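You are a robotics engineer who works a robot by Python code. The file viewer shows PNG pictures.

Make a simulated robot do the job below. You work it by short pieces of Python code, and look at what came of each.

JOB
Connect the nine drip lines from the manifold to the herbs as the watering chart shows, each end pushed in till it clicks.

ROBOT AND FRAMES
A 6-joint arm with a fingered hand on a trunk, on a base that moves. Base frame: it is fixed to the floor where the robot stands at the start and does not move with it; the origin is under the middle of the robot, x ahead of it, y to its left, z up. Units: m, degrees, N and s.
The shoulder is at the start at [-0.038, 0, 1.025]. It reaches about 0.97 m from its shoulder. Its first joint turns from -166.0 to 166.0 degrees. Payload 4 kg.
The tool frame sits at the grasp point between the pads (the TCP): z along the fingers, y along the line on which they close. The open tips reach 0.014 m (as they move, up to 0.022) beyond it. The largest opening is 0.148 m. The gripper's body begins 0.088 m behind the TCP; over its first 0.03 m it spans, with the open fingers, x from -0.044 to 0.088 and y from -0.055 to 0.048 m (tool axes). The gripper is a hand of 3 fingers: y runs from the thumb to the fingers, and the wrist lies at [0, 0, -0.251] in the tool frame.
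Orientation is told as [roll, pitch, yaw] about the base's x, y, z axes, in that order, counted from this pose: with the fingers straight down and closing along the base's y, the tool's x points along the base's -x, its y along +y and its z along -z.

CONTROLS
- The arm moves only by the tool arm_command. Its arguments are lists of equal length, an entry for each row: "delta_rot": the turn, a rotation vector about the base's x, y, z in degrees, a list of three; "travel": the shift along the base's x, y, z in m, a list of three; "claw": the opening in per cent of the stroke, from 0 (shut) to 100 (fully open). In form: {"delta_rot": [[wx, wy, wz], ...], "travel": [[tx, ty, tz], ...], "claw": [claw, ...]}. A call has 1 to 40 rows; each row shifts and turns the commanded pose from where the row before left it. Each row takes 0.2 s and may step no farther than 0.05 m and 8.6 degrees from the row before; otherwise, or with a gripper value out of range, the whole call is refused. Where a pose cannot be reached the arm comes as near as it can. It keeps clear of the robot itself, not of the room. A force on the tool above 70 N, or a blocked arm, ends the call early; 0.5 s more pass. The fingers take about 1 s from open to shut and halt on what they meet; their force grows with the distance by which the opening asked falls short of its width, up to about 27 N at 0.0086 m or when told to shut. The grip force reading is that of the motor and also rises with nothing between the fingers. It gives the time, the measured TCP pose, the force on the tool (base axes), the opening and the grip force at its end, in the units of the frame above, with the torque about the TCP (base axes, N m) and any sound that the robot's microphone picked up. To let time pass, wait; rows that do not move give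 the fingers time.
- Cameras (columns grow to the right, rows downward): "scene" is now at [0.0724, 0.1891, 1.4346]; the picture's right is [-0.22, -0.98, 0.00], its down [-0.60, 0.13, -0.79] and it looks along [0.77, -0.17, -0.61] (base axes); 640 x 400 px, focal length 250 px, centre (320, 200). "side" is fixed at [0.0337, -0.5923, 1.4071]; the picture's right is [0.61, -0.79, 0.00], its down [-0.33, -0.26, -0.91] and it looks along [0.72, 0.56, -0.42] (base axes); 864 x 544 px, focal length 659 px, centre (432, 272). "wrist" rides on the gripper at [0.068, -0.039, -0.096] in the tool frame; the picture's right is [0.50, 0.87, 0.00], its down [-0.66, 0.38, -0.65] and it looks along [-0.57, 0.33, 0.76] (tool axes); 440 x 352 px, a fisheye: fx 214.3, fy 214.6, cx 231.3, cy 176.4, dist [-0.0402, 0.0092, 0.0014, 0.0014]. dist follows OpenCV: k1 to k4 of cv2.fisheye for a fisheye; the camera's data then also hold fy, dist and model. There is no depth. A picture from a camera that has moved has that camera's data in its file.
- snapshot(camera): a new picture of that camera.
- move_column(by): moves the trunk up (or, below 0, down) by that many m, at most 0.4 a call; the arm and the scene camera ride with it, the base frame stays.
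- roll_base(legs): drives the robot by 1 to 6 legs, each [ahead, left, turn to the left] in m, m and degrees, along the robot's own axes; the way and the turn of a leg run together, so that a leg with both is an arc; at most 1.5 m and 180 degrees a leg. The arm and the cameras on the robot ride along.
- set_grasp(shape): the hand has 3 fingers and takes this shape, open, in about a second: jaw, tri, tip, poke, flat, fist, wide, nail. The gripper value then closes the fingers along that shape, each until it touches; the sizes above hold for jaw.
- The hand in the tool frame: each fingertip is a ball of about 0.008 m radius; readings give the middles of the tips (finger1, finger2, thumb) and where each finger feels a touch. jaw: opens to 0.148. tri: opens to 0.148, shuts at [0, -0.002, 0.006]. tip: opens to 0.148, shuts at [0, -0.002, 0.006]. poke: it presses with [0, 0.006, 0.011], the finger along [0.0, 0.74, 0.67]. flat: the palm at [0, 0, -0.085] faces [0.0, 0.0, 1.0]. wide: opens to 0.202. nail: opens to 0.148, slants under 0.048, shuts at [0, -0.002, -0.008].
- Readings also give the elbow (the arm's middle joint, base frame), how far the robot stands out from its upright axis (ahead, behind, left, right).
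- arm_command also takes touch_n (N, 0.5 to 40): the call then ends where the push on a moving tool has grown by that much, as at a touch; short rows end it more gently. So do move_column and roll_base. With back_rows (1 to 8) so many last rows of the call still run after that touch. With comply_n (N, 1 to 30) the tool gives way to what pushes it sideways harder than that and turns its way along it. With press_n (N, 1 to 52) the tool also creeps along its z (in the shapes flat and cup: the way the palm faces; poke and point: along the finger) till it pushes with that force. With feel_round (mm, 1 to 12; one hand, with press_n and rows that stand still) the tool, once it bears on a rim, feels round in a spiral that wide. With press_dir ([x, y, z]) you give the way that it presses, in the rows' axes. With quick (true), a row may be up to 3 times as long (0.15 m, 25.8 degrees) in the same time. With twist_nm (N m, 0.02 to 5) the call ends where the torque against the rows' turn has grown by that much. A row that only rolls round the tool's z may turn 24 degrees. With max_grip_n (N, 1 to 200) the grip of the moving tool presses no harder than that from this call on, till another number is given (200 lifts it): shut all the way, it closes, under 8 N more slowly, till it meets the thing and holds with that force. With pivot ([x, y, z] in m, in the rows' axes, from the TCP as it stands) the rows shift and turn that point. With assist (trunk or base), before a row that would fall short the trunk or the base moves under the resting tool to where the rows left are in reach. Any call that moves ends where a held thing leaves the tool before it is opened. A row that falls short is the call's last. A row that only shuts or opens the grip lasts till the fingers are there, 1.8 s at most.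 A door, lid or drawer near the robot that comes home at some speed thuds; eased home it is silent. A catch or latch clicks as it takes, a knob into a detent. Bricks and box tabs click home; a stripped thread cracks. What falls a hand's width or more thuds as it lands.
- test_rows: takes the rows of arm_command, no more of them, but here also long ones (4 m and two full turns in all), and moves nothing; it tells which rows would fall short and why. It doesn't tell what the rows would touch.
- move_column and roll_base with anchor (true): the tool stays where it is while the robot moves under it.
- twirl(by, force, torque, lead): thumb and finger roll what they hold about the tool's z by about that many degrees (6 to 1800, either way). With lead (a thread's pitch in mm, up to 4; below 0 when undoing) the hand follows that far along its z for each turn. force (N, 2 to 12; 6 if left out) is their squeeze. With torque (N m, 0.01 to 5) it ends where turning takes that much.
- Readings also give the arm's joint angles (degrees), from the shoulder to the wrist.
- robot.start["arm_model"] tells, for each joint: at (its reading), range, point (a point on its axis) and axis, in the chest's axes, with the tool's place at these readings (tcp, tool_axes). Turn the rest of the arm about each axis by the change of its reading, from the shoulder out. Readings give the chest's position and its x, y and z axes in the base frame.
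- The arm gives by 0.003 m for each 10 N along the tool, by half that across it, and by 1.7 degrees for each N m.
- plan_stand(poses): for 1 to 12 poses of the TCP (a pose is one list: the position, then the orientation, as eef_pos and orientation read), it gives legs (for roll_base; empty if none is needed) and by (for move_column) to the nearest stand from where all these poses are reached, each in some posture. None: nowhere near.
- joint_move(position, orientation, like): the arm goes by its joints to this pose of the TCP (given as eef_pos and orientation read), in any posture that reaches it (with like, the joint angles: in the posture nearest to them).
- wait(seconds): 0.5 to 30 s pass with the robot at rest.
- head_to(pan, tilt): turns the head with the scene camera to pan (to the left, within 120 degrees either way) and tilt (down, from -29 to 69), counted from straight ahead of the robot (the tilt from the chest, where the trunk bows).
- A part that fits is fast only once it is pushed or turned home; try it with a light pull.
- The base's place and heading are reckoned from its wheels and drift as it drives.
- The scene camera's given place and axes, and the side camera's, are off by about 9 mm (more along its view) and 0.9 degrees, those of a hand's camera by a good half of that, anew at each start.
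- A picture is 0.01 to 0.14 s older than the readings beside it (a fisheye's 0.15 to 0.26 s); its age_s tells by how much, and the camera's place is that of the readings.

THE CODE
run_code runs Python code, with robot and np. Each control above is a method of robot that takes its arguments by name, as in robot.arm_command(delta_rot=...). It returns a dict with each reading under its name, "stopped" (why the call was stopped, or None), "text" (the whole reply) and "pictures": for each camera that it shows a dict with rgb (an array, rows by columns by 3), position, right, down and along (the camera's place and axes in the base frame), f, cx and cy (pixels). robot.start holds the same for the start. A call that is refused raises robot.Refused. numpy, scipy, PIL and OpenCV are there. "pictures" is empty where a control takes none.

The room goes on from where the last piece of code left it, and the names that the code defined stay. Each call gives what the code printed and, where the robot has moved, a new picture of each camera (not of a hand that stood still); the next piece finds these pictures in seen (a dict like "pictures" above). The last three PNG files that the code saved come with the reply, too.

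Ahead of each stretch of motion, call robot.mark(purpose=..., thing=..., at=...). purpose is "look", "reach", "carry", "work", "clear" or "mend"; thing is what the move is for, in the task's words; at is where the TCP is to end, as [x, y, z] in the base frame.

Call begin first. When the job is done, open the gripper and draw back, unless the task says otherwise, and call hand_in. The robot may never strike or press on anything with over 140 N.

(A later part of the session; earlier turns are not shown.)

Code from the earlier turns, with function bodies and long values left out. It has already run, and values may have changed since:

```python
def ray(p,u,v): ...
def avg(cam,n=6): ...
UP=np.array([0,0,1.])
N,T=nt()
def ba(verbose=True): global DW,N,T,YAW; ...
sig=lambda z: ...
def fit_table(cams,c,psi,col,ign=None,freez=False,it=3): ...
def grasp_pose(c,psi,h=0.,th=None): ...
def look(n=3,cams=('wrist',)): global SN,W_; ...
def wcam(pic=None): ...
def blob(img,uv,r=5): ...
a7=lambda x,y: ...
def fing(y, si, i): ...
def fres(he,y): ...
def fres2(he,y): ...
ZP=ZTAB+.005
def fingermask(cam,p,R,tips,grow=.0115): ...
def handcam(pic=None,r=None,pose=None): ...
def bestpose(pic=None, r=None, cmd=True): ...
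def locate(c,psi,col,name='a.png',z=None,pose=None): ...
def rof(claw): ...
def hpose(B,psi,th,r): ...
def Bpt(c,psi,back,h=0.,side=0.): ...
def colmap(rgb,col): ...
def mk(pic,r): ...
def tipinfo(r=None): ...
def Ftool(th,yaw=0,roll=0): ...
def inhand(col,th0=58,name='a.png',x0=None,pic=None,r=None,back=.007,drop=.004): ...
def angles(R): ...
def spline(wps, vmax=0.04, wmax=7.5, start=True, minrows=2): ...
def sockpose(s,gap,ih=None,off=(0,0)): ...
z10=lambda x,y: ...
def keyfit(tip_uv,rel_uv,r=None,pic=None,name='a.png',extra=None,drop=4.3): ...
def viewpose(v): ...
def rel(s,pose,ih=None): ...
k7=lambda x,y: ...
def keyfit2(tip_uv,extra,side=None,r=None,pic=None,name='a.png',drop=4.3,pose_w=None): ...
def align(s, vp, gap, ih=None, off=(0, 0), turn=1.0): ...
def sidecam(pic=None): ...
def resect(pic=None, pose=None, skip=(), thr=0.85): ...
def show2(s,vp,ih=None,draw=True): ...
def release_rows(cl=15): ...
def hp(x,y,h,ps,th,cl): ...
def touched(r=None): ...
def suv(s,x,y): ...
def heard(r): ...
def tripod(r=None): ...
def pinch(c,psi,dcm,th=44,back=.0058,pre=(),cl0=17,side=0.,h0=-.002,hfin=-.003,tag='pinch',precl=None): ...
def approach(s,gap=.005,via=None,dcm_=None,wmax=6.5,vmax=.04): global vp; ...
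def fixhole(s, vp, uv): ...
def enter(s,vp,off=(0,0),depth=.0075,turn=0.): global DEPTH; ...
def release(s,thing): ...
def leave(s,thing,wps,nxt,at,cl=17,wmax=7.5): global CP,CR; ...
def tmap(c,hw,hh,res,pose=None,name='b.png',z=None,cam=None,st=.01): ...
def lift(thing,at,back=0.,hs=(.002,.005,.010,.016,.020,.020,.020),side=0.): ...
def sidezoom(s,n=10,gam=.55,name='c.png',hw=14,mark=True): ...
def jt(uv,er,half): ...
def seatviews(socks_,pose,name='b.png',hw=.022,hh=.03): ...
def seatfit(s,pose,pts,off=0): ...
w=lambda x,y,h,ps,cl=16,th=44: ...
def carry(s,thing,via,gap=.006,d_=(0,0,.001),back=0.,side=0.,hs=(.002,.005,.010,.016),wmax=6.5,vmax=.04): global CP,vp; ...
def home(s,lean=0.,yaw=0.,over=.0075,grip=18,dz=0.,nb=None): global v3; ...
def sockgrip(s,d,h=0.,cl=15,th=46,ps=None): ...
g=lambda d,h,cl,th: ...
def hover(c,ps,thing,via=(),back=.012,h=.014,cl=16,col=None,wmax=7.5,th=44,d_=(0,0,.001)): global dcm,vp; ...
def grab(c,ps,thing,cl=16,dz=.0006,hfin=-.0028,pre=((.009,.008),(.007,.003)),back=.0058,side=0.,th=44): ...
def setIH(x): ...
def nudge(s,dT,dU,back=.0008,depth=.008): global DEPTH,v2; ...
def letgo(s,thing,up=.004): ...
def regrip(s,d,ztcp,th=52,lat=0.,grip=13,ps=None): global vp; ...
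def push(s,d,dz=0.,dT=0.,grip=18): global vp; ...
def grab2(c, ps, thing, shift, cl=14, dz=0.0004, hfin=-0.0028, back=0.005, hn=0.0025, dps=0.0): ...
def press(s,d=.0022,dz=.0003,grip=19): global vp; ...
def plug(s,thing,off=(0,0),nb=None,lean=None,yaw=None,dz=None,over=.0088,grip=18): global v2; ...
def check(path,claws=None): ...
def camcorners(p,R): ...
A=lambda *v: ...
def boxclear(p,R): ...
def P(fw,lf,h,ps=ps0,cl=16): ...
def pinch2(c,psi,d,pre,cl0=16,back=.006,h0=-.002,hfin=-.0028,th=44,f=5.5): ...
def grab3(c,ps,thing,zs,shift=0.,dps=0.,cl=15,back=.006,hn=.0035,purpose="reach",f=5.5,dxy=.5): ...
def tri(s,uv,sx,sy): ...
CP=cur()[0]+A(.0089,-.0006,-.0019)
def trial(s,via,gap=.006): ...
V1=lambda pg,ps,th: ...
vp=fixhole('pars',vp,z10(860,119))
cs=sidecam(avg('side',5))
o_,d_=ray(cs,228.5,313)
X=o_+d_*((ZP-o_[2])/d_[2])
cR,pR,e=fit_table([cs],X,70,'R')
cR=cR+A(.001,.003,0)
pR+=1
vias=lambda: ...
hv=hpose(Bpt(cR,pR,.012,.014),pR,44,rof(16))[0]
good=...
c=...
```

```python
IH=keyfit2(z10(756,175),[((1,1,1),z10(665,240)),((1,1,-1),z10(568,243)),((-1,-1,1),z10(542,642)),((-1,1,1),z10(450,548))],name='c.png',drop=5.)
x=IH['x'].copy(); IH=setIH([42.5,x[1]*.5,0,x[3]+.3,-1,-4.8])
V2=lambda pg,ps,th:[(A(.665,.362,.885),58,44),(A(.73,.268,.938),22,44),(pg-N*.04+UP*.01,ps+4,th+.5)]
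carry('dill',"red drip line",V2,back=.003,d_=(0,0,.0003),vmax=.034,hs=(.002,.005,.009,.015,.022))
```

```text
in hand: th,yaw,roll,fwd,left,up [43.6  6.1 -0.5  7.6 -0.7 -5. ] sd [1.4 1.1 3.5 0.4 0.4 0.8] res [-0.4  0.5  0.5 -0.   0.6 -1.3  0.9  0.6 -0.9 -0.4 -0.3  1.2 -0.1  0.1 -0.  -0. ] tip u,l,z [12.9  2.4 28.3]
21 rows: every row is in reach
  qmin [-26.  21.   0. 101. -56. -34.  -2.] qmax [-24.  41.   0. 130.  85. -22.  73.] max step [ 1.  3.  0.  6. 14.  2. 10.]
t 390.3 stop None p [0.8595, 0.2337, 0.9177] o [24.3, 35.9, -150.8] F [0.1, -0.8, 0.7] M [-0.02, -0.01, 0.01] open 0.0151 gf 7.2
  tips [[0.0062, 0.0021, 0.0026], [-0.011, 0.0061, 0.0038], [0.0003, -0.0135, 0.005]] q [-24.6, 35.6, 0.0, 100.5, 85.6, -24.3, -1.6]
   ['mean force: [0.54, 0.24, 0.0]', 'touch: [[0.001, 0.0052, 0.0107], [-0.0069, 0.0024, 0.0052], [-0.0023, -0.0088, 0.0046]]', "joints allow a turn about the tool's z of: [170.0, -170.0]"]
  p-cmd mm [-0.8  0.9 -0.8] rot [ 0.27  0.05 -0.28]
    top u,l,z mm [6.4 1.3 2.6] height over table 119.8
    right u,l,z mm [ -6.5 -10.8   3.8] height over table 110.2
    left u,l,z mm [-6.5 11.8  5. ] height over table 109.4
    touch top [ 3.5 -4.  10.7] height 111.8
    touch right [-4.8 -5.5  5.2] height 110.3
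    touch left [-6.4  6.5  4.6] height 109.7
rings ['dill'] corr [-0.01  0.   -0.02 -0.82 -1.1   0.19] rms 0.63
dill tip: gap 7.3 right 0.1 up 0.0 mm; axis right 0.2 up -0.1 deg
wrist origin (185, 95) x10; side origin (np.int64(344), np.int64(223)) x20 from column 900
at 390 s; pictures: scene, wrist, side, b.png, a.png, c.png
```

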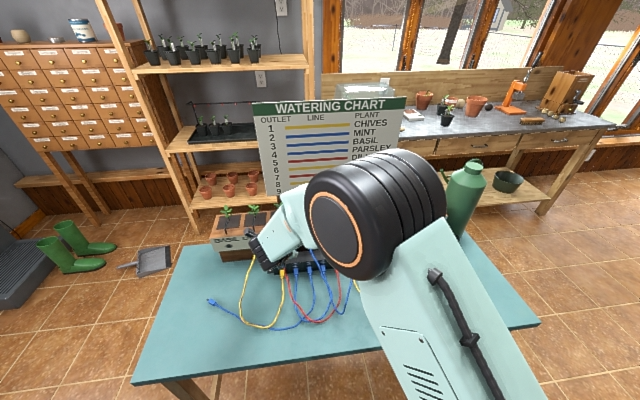

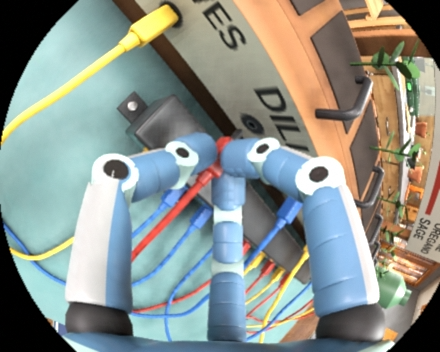

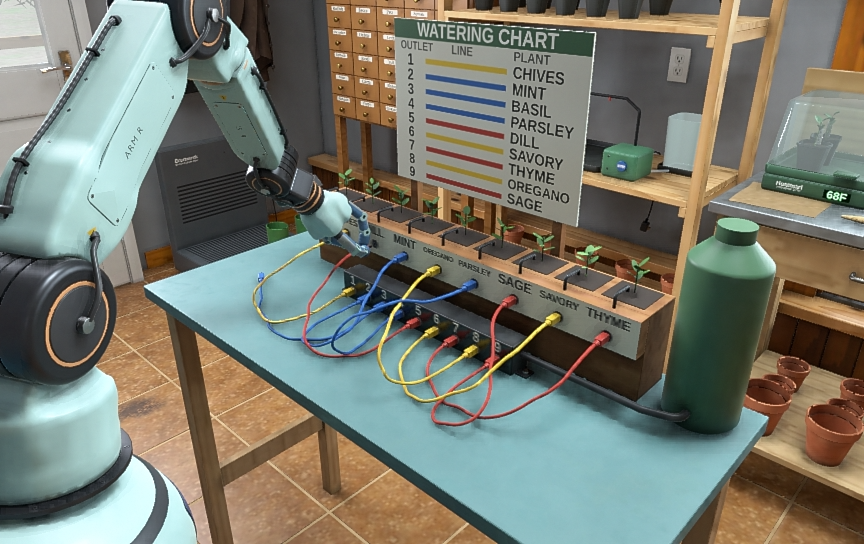

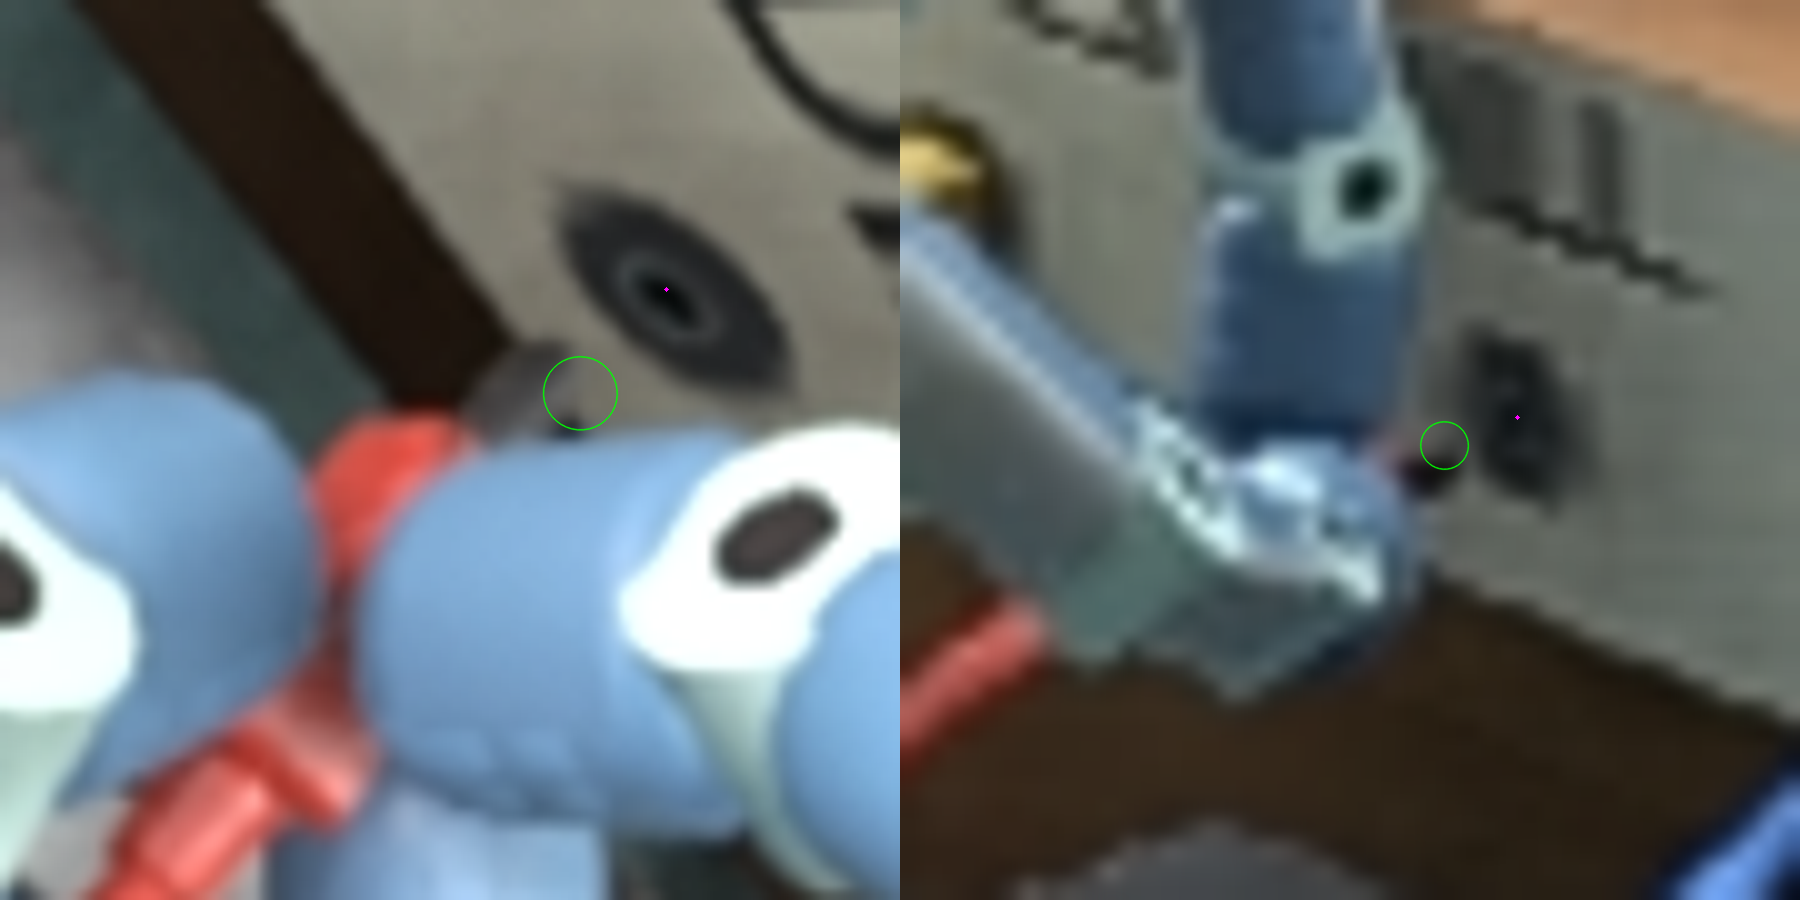

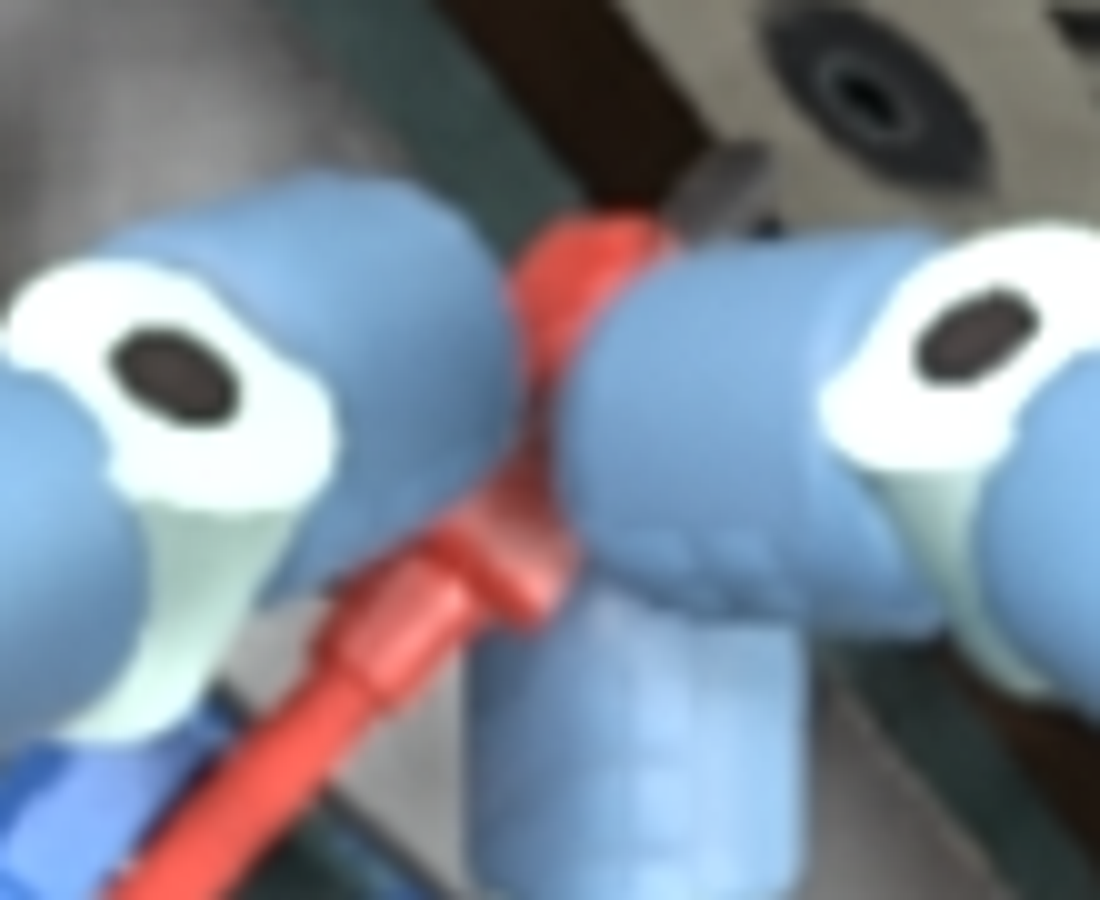

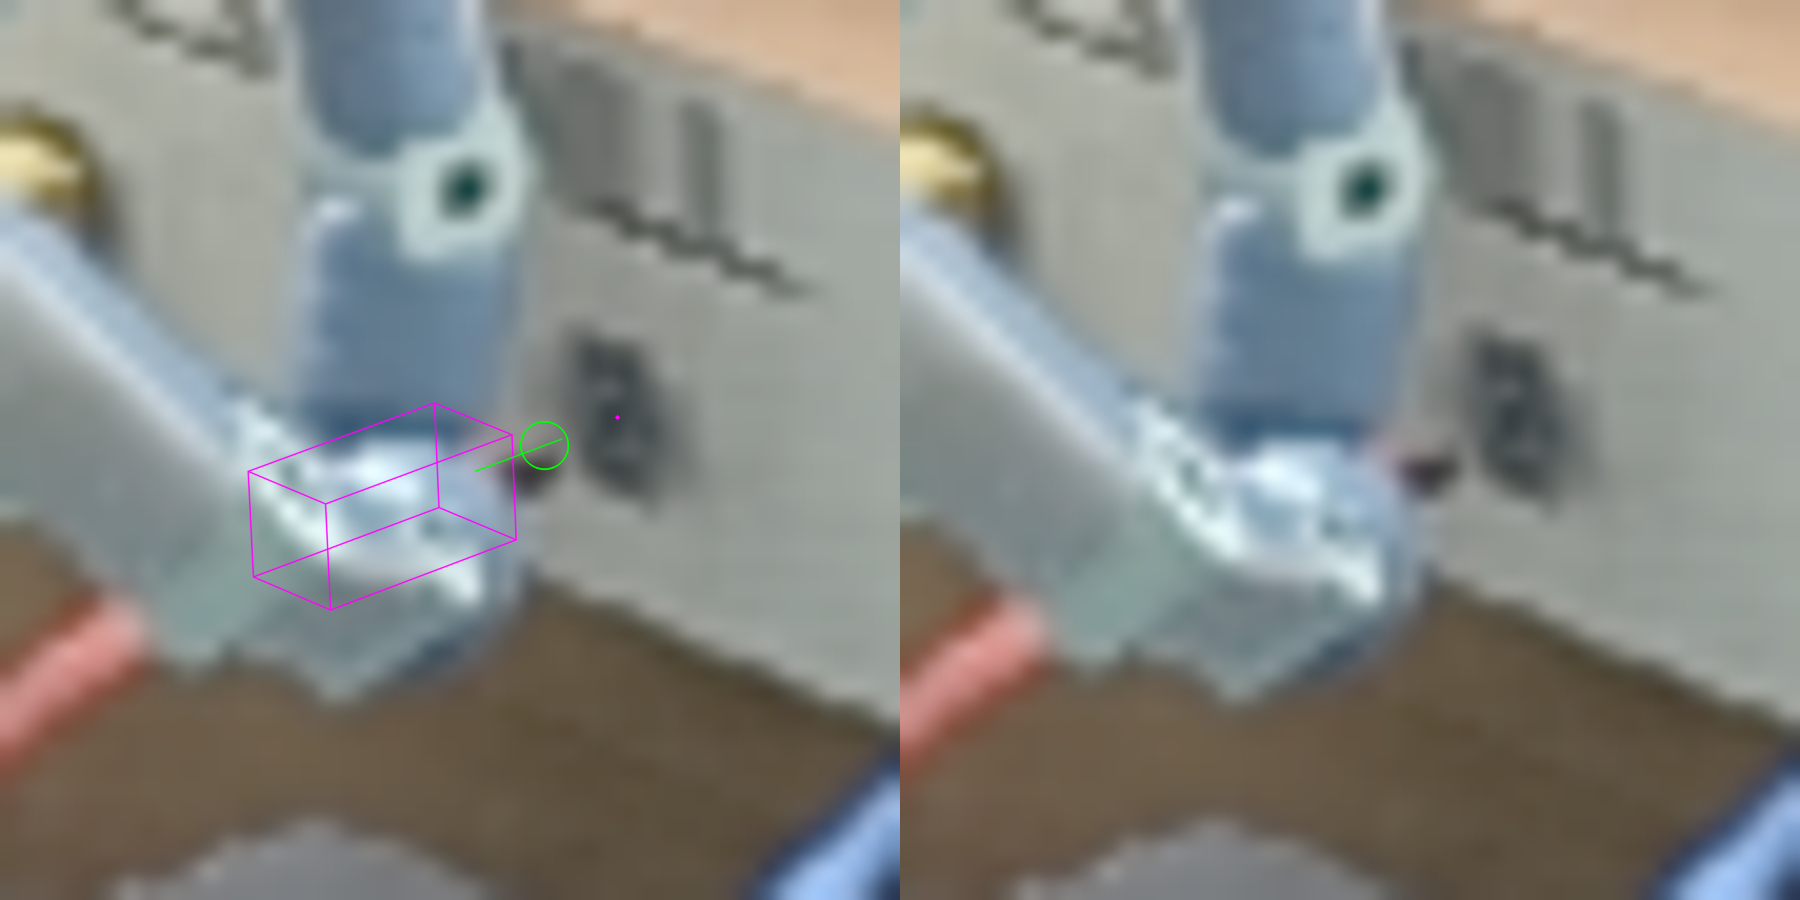

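```python
vp=fixhole('dill',vp,z10(868,97))
ex=[((1,1,1),z10(655,226)),((1,1,-1),z10(562,226)),((-1,-1,1),z10(530,615)),((-1,1,1),z10(442,530))]
for sx,sy in ((1438,458),(1436,464),(1440,452)): tri('dill',z10(746,176),sx,sy)
IH=keyfit2(z10(746,176),ex,name='c.png',drop=5.); rel('dill',vp)
IH=keyfit2(z10(746,176),ex,side=suv('dill',1438,459),pose_w=vp,name='c.png',drop=5.); rel('dill',vp)
```

```text
hole shift mm [ 0.29  0.36 -0.08]
miss mm 0.5 ball centre gap 9.5 right -1.7 up -2.2
miss mm 0.04 ball centre gap 9.3 right -1.6 up -2.5
miss mm 1.03 ball centre gap 9.6 right -1.8 up -2.0
in hand: th,yaw,roll,fwd,left,up [45.2  3.5 -0.1  8.3 -0.8 -5.2] sd [1.4 1.1 3.5 0.4 0.4 0.8] res [-0.4 -0.1  0.9  0.3  0.4 -0.4  0.7  1.4 -1.  -1.2 -0.2  0.7 -0.   0.2 -0.1 -0.1] tip u,l,z [11.9  1.7 30.2]
dill tip: gap 6.9 right -1.4 up -3.0 mm; axis right -0.3 up -2.8 deg
in hand: th,yaw,roll,fwd,left,up [44.9  3.7 -0.   8.2 -0.7 -5. ] sd [1.3 1.  3.5 0.3 0.4 0.7] res [-0.2 -0.2 -0.2  0.6  0.9  0.3  0.4 -0.4  0.6  1.6 -1.  -1.  -0.3  0.7 -0.   0.2  0.   0. ] tip u,l,z [12.   1.8 29.9]
dill tip: gap 7.0 right -1.6 up -2.7 mm; axis right -0.5 up -2.5 deg
at 390 s; pictures: c.png
```

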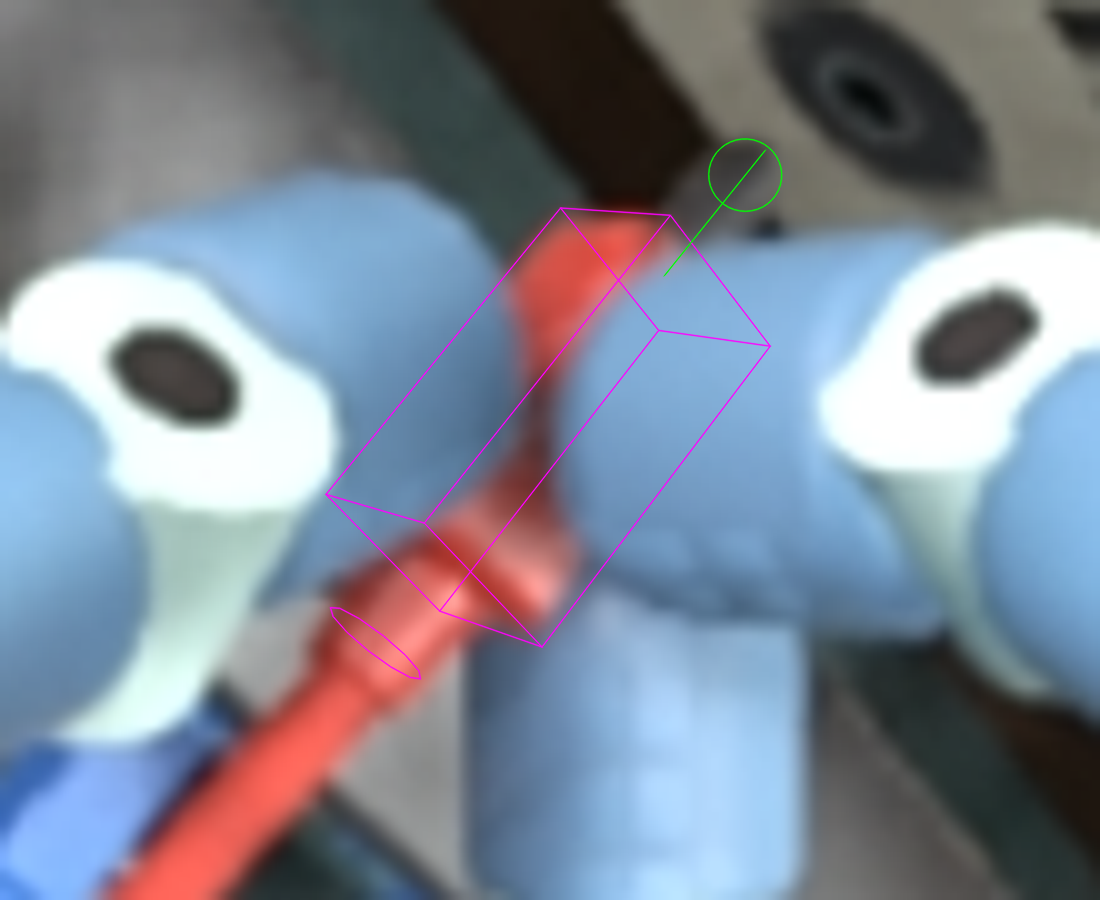

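```python
plug('dill',"red drip line",off=(.0001,.0003),lean=3.)
```

```text
t 392.0 stop None p [0.8739, 0.2304, 0.9209] o [24.3, 35.9, -150.7] F [-2.8, -0.1, -0.1] M [0.0, 0.01, 0.05] open 0.0143 gf 5.2
  tips [[0.0075, 0.0053, 0.0034], [-0.0096, 0.0058, 0.0035], [0.0003, -0.0135, 0.005]] q [-23.7, 36.4, 0.0, 97.8, 89.0, -23.5, -6.0]
   ['touch: [-, [-0.0073, 0.0002, 0.0039], [-0.002, -0.0108, 0.0055]]', "joints allow a turn about the tool's z of: [180.0, -160.0]"]
  p-cmd mm [-0.7  0.7 -0.5] rot [ 0.27  0.05 -0.18]
    top u,l,z mm [ 9.1 -0.8  3.4] height over table 124.3
    right u,l,z mm [-5.4 -9.8  3.5] height over table 114.3
    left u,l,z mm [-6.5 11.8  5. ] height over table 112.6
    touch right [-6.2 -3.8  3.9] height 113.5
    touch left [-7.1  8.4  5.5] height 111.8
rings [] corr [0. 0. 0. 0. 0. 0.] rms 0.0
dill tip: gap -7.5 right -1.0 up 0.4 mm; axis right -0.6 up -2.5 deg
tips over axis 7.2 mm; lean 3.0 yaw -0.4 dz -0.9
t 393.6 stop None p [0.8801, 0.2302, 0.9228] o [27.0, 38.4, -149.4] F [-13.0, 1.1, 3.0] M [0.06, -0.11, 0.0] open 0.0148 gf 18.3
  tips [[0.0005, -0.0001, -0.001], [-0.0091, 0.0058, 0.0044], [-0.0003, -0.012, 0.0029]] q [-24.0, 37.5, 0.0, 98.0, 79.9, -25.8, 3.1]
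   ['touch: [[-0.0013, -0.0005, 0.0058], [-0.0062, 0.0007, 0.0036], [-0.0012, -0.0088, 0.003]]', "joints allow a turn about the tool's z of: [170.0, -170.0]"]
  p-cmd mm [-6.2  1.5  3.1] rot [-0.06 -0.21 -0.11]
    top u,l,z mm [ 0.4  0.3 -1. ] height over table 123.5
    right u,l,z mm [-5.  -9.6  4.4] height over table 115.8
    left u,l,z mm [-6.3 10.2  2.9] height over table 116.0
    touch top [-1.4 -0.2  5.8] height 117.5
    touch right [-5.  -3.7  3.6] height 116.4
    touch left [-5.4  7.   3. ] height 116.5
HEARD False
rings [] corr [0. 0. 0. 0. 0. 0.] rms 0.0
dill tip: gap -15.1 right -0.8 up 3.2 mm; axis right -0.2 up 0.9 deg
at 394 s; pictures: scene, wrist, side, a.png, b.png
```

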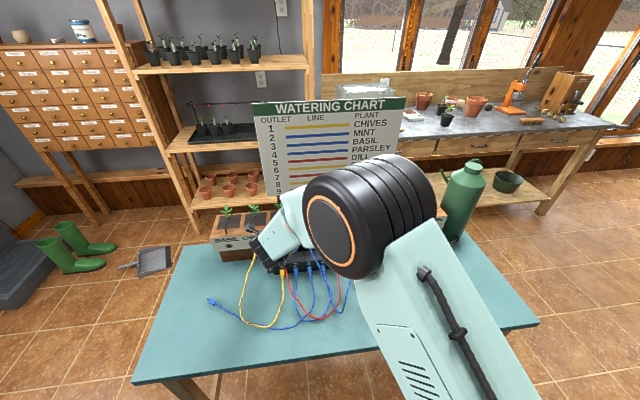

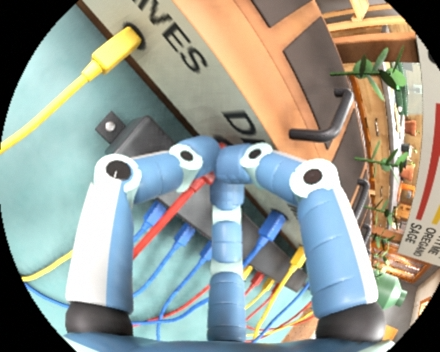

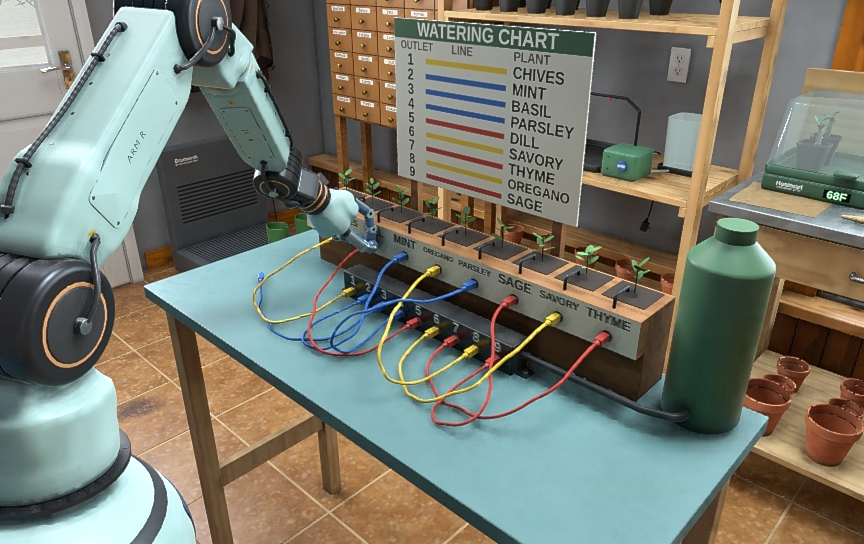

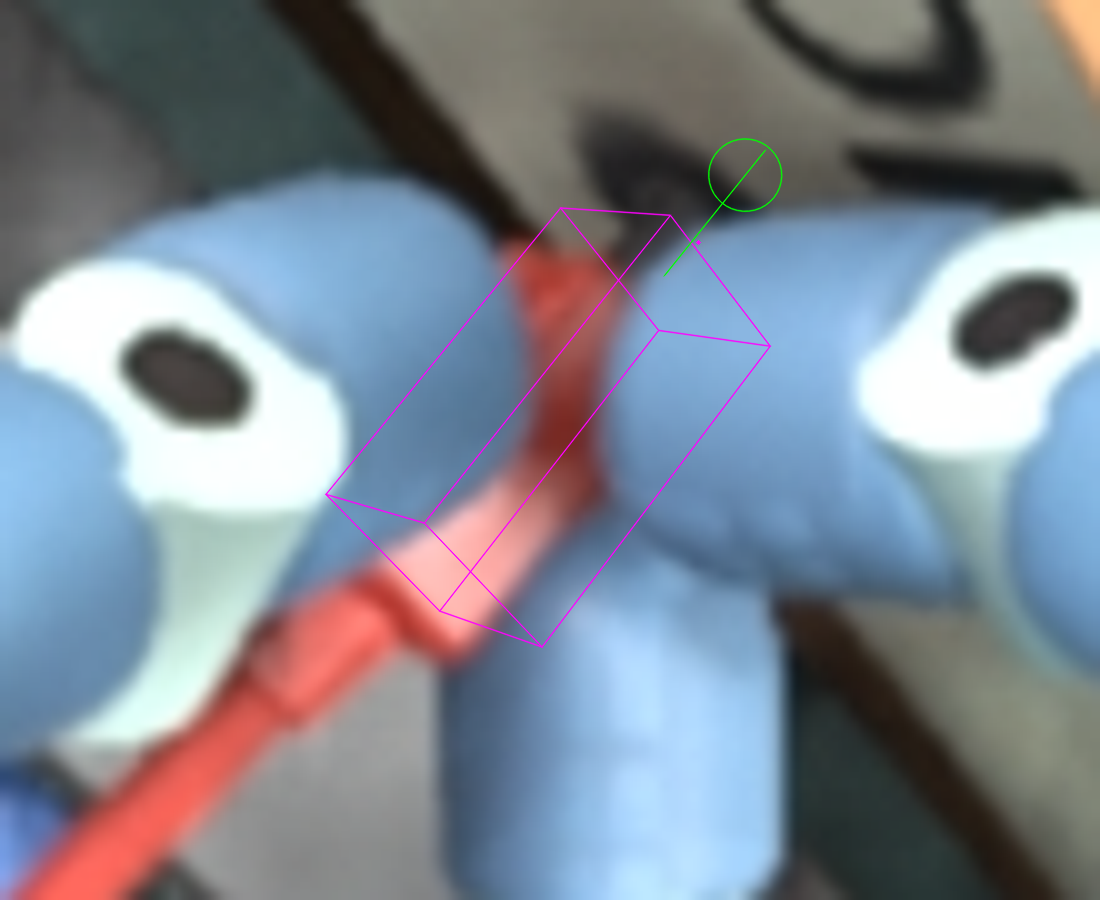

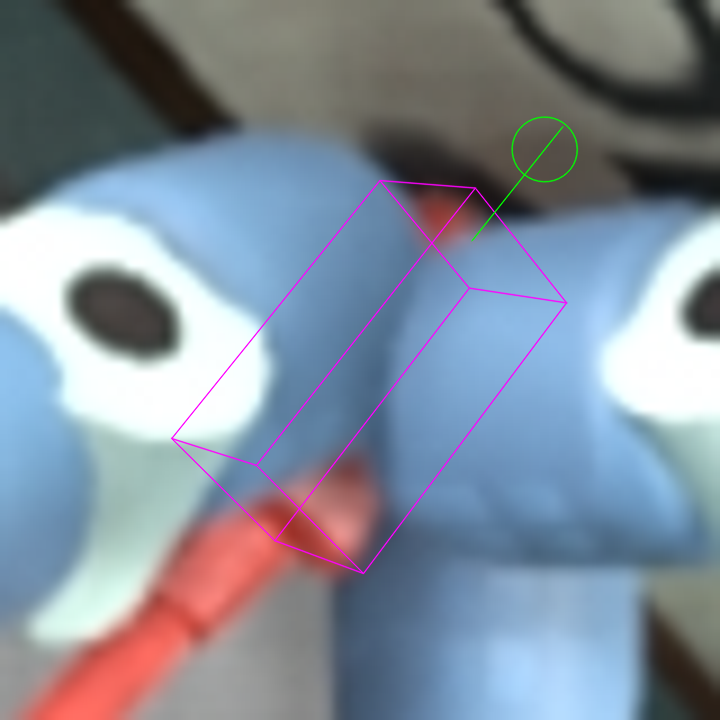

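```python
robot.mark(purpose="mend",thing="red drip line",at=[float(v) for v in DW['dill']-N*.022+UP*.0118])
regrip('dill',.021,ztcp=DW['dill'][2]+.0118)
```

```text
t 395.6 stop None p [0.8741, 0.2315, 0.9189] o [32.6, 42.9, -142.1] F [0.5, 0.1, 0.4] M [-0.01, -0.08, -0.01] open 0.0123 gf 11.2
  tips [[0.0037, 0.0013, 0.0018], [-0.008, 0.007, 0.005], [-0.0001, -0.0126, 0.005]] q [-24.3, 37.3, 0.0, 104.2, 56.2, -30.7, 24.4]
   ['mean force: [0.21, -0.08, 0.84]', 'touch: [[-0.0012, 0.0042, 0.0097], [-0.006, 0.0031, 0.0052], [-0.0017, -0.0084, 0.0051]]', "joints allow a turn about the tool's z of: [140.0, -190.0]"]
  p-cmd mm [0.4 1.  0.3] rot [-0.07  0.11  0.12]
    top u,l,z mm [3.9 0.7 1.8] height over table 120.5
    right u,l,z mm [ -3.4 -10.1   5. ] height over table 112.8
    left u,l,z mm [-6.4 10.9  5. ] height over table 110.5
    touch top [ 1.1 -4.2  9.7] height 113.5
    touch right [-3.6 -5.7  5.2] height 112.5
    touch left [-5.7  6.4  5.1] height 111.0
False
rings [] corr [0. 0. 0. 0. 0. 0.] rms 0.0
at 396 s; pictures: scene, wrist, side, b.png
```

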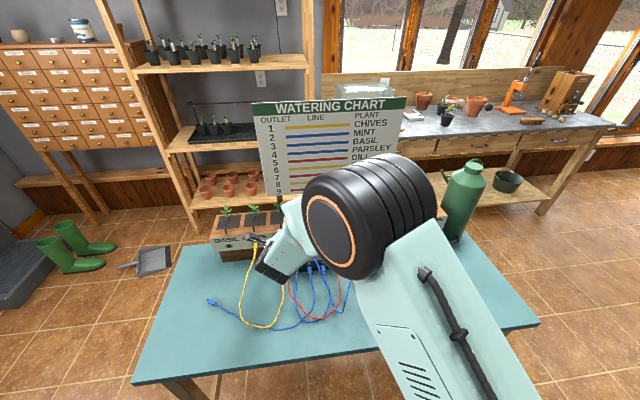

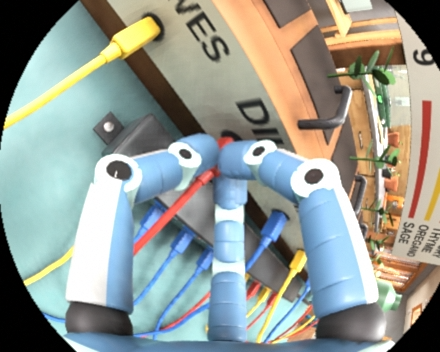

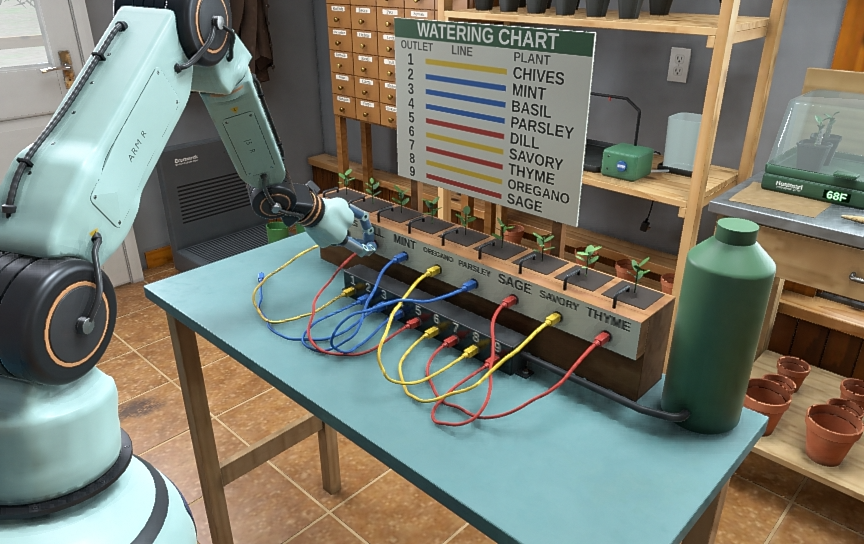

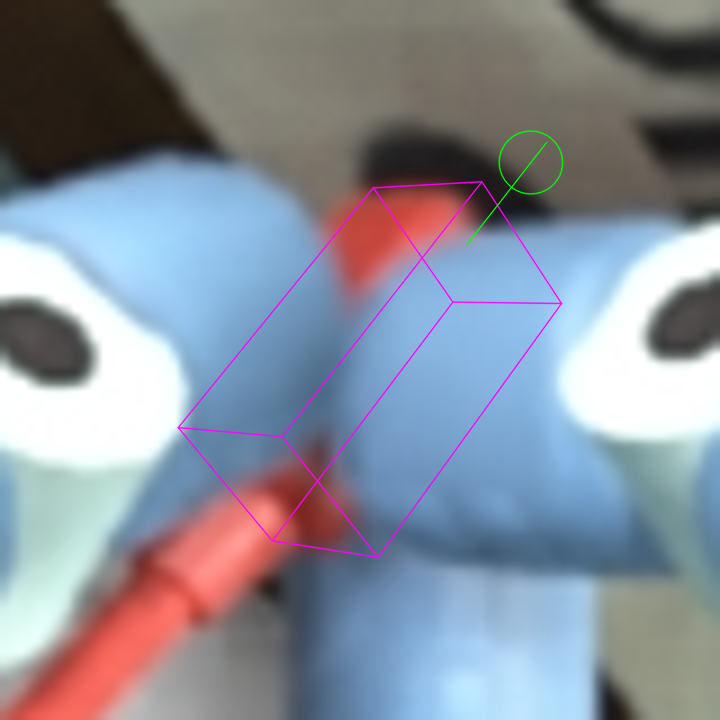

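```python
robot.mark(purpose="work",thing="red drip line",at=[float(v) for v in CP+N*.004])
push('dill',.0112,dz=-.0004)
```

```text
t 396.9 stop None p [0.8779, 0.2318, 0.9207] o [32.5, 42.8, -142.1] F [-14.2, -1.5, 6.4] M [-0.02, -0.01, -0.07] open 0.0136 gf 17.6
  tips [[0.0024, 0.0008, 0.0013], [-0.0078, 0.0067, 0.004], [0.0003, -0.0121, 0.0038]] q [-23.9, 37.7, 0.0, 102.9, 57.3, -29.8, 22.8]
   ['touch: [[-0.0007, -0.0004, 0.0093], [-0.0057, 0.0029, 0.0045], [-0.0015, -0.0089, 0.0039]]', "joints allow a turn about the tool's z of: [150.0, -190.0]", 'heard: snap']
  p-cmd mm [-6.9  2.4  2.5] rot [-0.08  0.24  0.18]
    top u,l,z mm [2.5 0.5 1.3] height over table 121.5
    right u,l,z mm [-3.4 -9.7  4. ] height over table 115.3
    left u,l,z mm [-5.8 10.6  3.8] height over table 113.5
    touch top [-0.8 -0.   9.3] height 114.0
    touch right [-3.5 -5.4  4.5] height 114.9
    touch left [-5.7  7.   3.9] height 113.5
HEARD snap
rings [] corr [0. 0. 0. 0. 0. 0.] rms 0.0
at 397 s; pictures: scene, wrist, side, b.png
```

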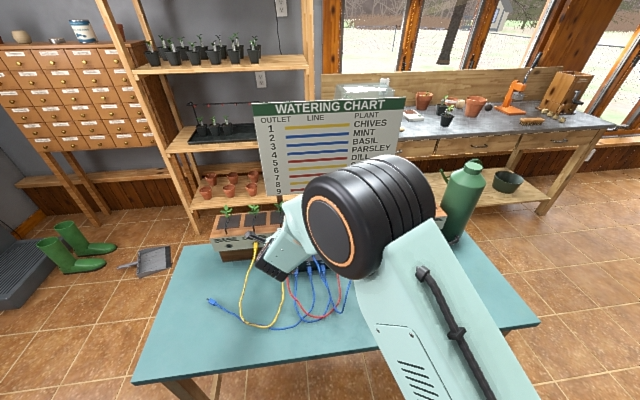

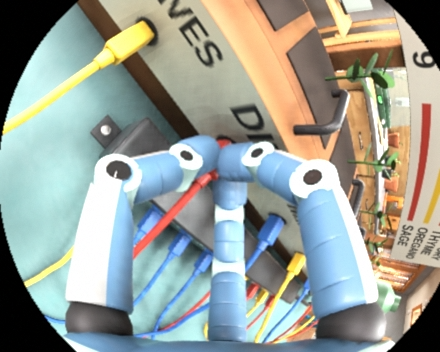

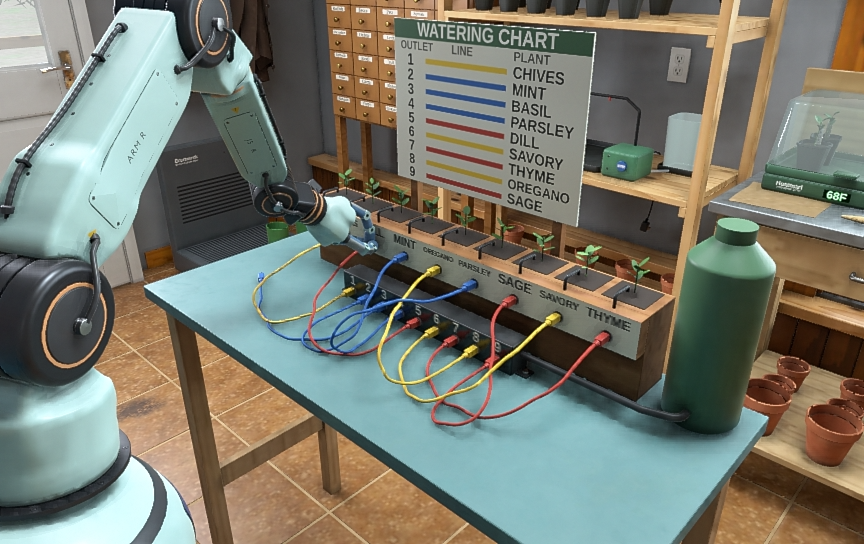

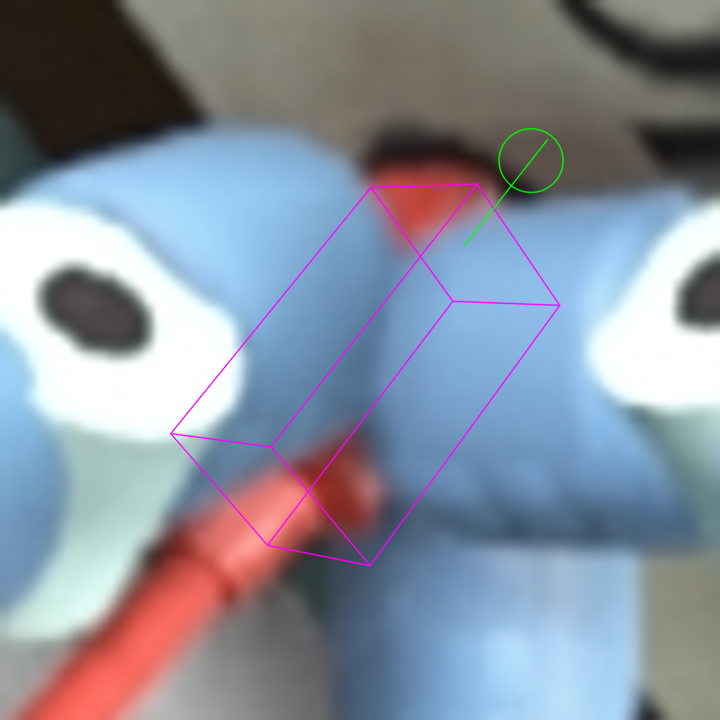

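```python
cs=sidecam(avg('side',5)); cB,pB,e=fit_table([cs],A(.79,.46,ZP),49,'B'); print(cB,pB,e)
cB=A(.7915,.4645,ZP); pB=49.
vias=lambda: [(CP-N*.035+UP*.016,0,50),(A(.785,.35,.945),25,47),(A(.778,.443,.88),44,44)]
hv=hpose(Bpt(cB,pB,.012,.014),pB,44,rof(16))[0]
try:
    check(spline(vias()+[(hv,pB,44)])); good=True
except AssertionError as e_: good=False; print(e_)
if good:
    letgo('dill',"red drip line")
    c,ps=hover(cB,pB,"blue drip line",via=vias(),col='B')
```

```text
[0.7919 0.463  0.8053] 46.02744814674411 0.16319759146503557
12 rows: every row is in reach
  qmin [-33.  28.   0.  95. -37. -30.  23.] qmax [-24.  48.   0. 115.  57. -12.  80.] max step [ 2.  4.  0.  4. 16.  4. 12.]
released None [0.0, -0.2, -1.1] False
12 rows: every row is in reach
  qmin [-33.  27.   0.  96. -36. -30.  23.] qmax [-25.  48.   0. 117.  58. -12.  79.] max step [ 2.  4.  0.  4. 15.  3. 11.]
t 401.1 stop None p [0.785, 0.4599, 0.8357] o [25.3, 37.0, -92.4] F [-0.2, -0.1, -0.2] M [-0.02, 0.02, -0.01] open 0.0239 gf 0.0
  tips [[0.0164, 0.0106, 0.0056], [-0.0165, 0.0082, 0.0057], [0.0006, -0.0189, 0.0061]] q [-31.6, 48.0, 0.0, 94.8, -38.1, -14.8, 81.6]
   ['mean force: [-0.24, 0.66, -0.17]', "joints allow a turn about the tool's z of: [90.0, -250.0]"]
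  p-cmd mm [-0.6  2.2 -0.4] rot [0.03 0.38 0.13]
rings [] corr [0. 0. 0. 0. 0. 0.] rms 0.0
plug [0.7909 0.462  0.8053] 52.4 err 0.096 cmd-pose mm [ 0.  -1.2  0.7]
at 401 s; pictures: scene, wrist, side, a.png, b.png
```

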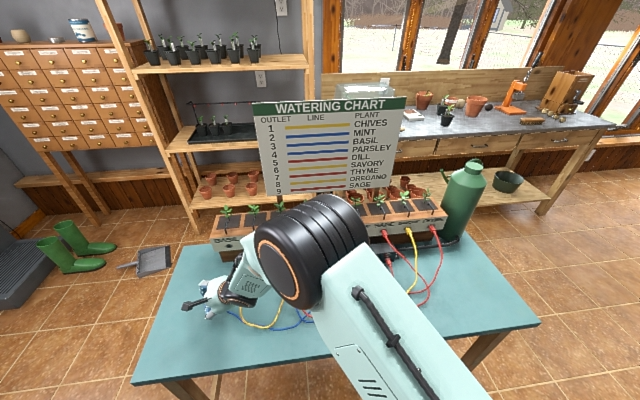

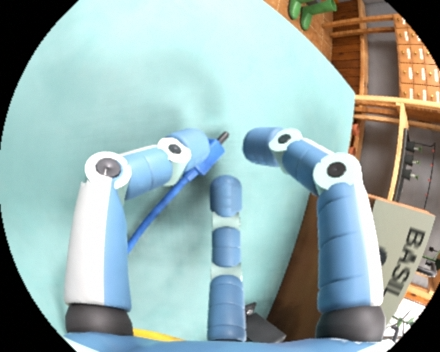

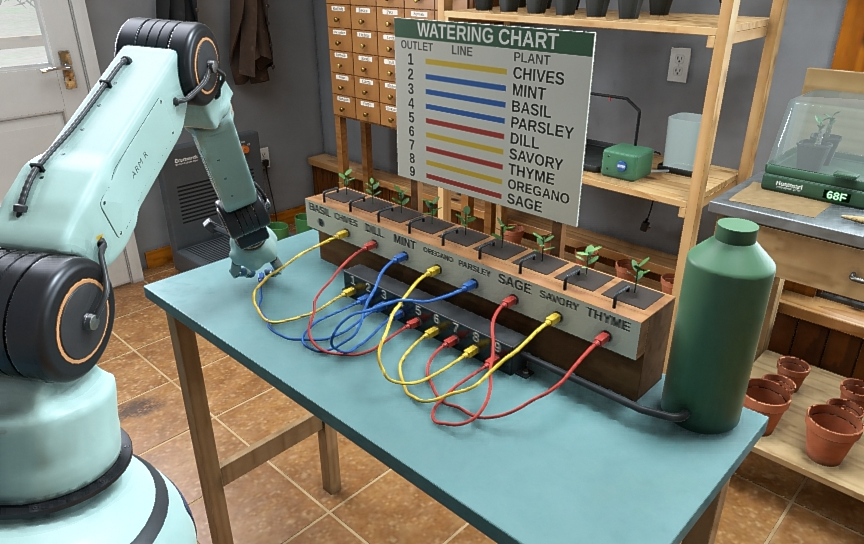

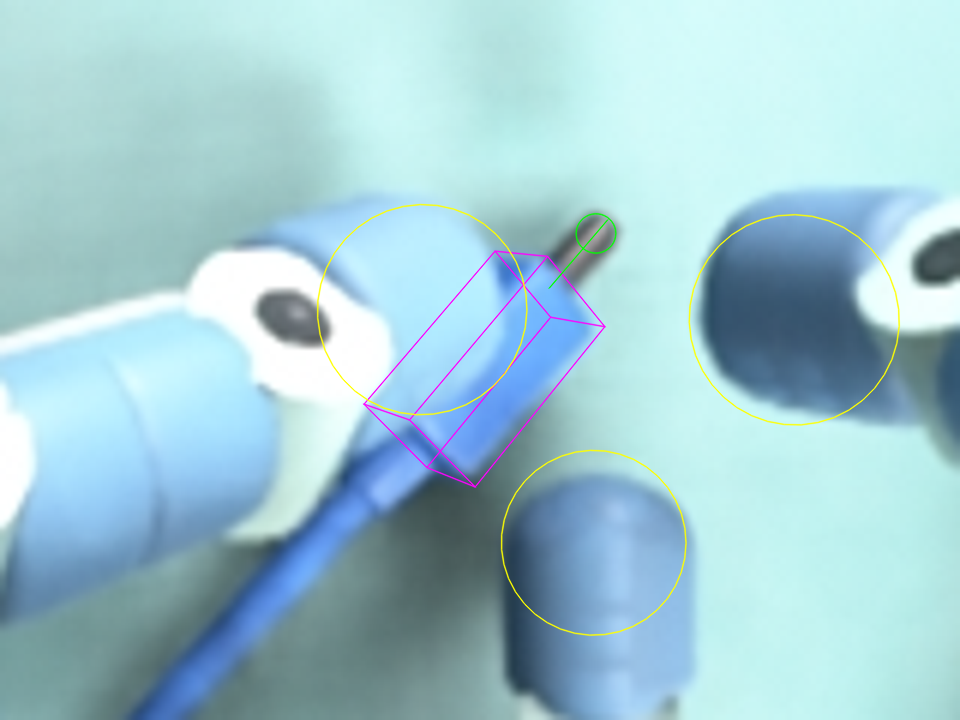

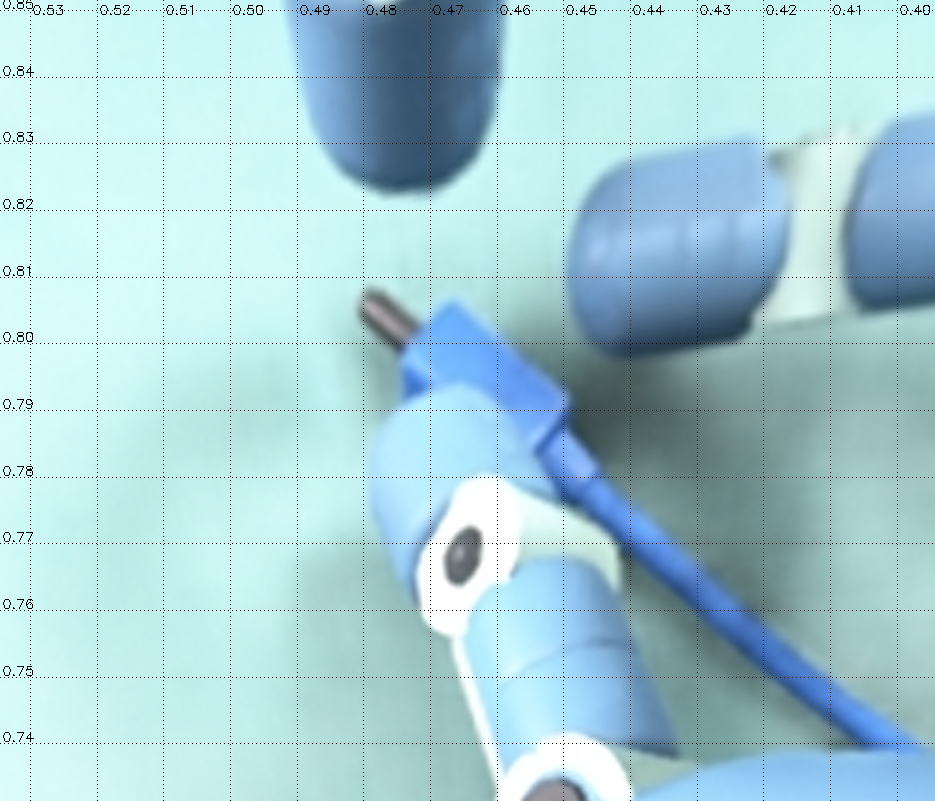

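```python
grab3(c,51.,"blue drip line",.0003,cl=15,back=.0062,f=7,dxy=.8)
```

```text
t 404.2 stop None p [0.7893, 0.4572, 0.8175] o [25.7, 37.0, -90.5] F [-1.4, 0.7, 2.5] M [0.04, 0.04, 0.01] open 0.014 gf 7.1
  tips [[0.0051, 0.0023, 0.0029], [-0.0102, 0.0077, 0.0044], [0.0001, -0.0121, 0.0049]] q [-30.8, 50.3, 0.0, 93.5, -41.0, -16.3, 82.4]
   ['mean force: [-0.82, 0.3, 2.44]', 'touch: [[-0.0006, 0.0041, 0.0107], [-0.0082, 0.002, 0.0046], [-0.0026, -0.0094, 0.0069]]', "joints allow a turn about the tool's z of: [90.0, -250.0]"]
  p-cmd mm [ 1.3 -0.3  0.2] rot [ 0.02  0.06 -0.21]
    top u,l,z mm [5.6 0.6 2.9] height over table 19.0
    right u,l,z mm [ -5.  -11.8   4.4] height over table 10.6
    left u,l,z mm [-6.  10.5  4.9] height over table 9.5
    touch top [ 1.5 -3.9 10.7] height 10.6
    touch right [-6.1 -5.8  4.6] height 9.6
    touch left [-7.   6.8  6.9] height 7.4
True
at 404 s; pictures: scene, wrist, side, a.png
```

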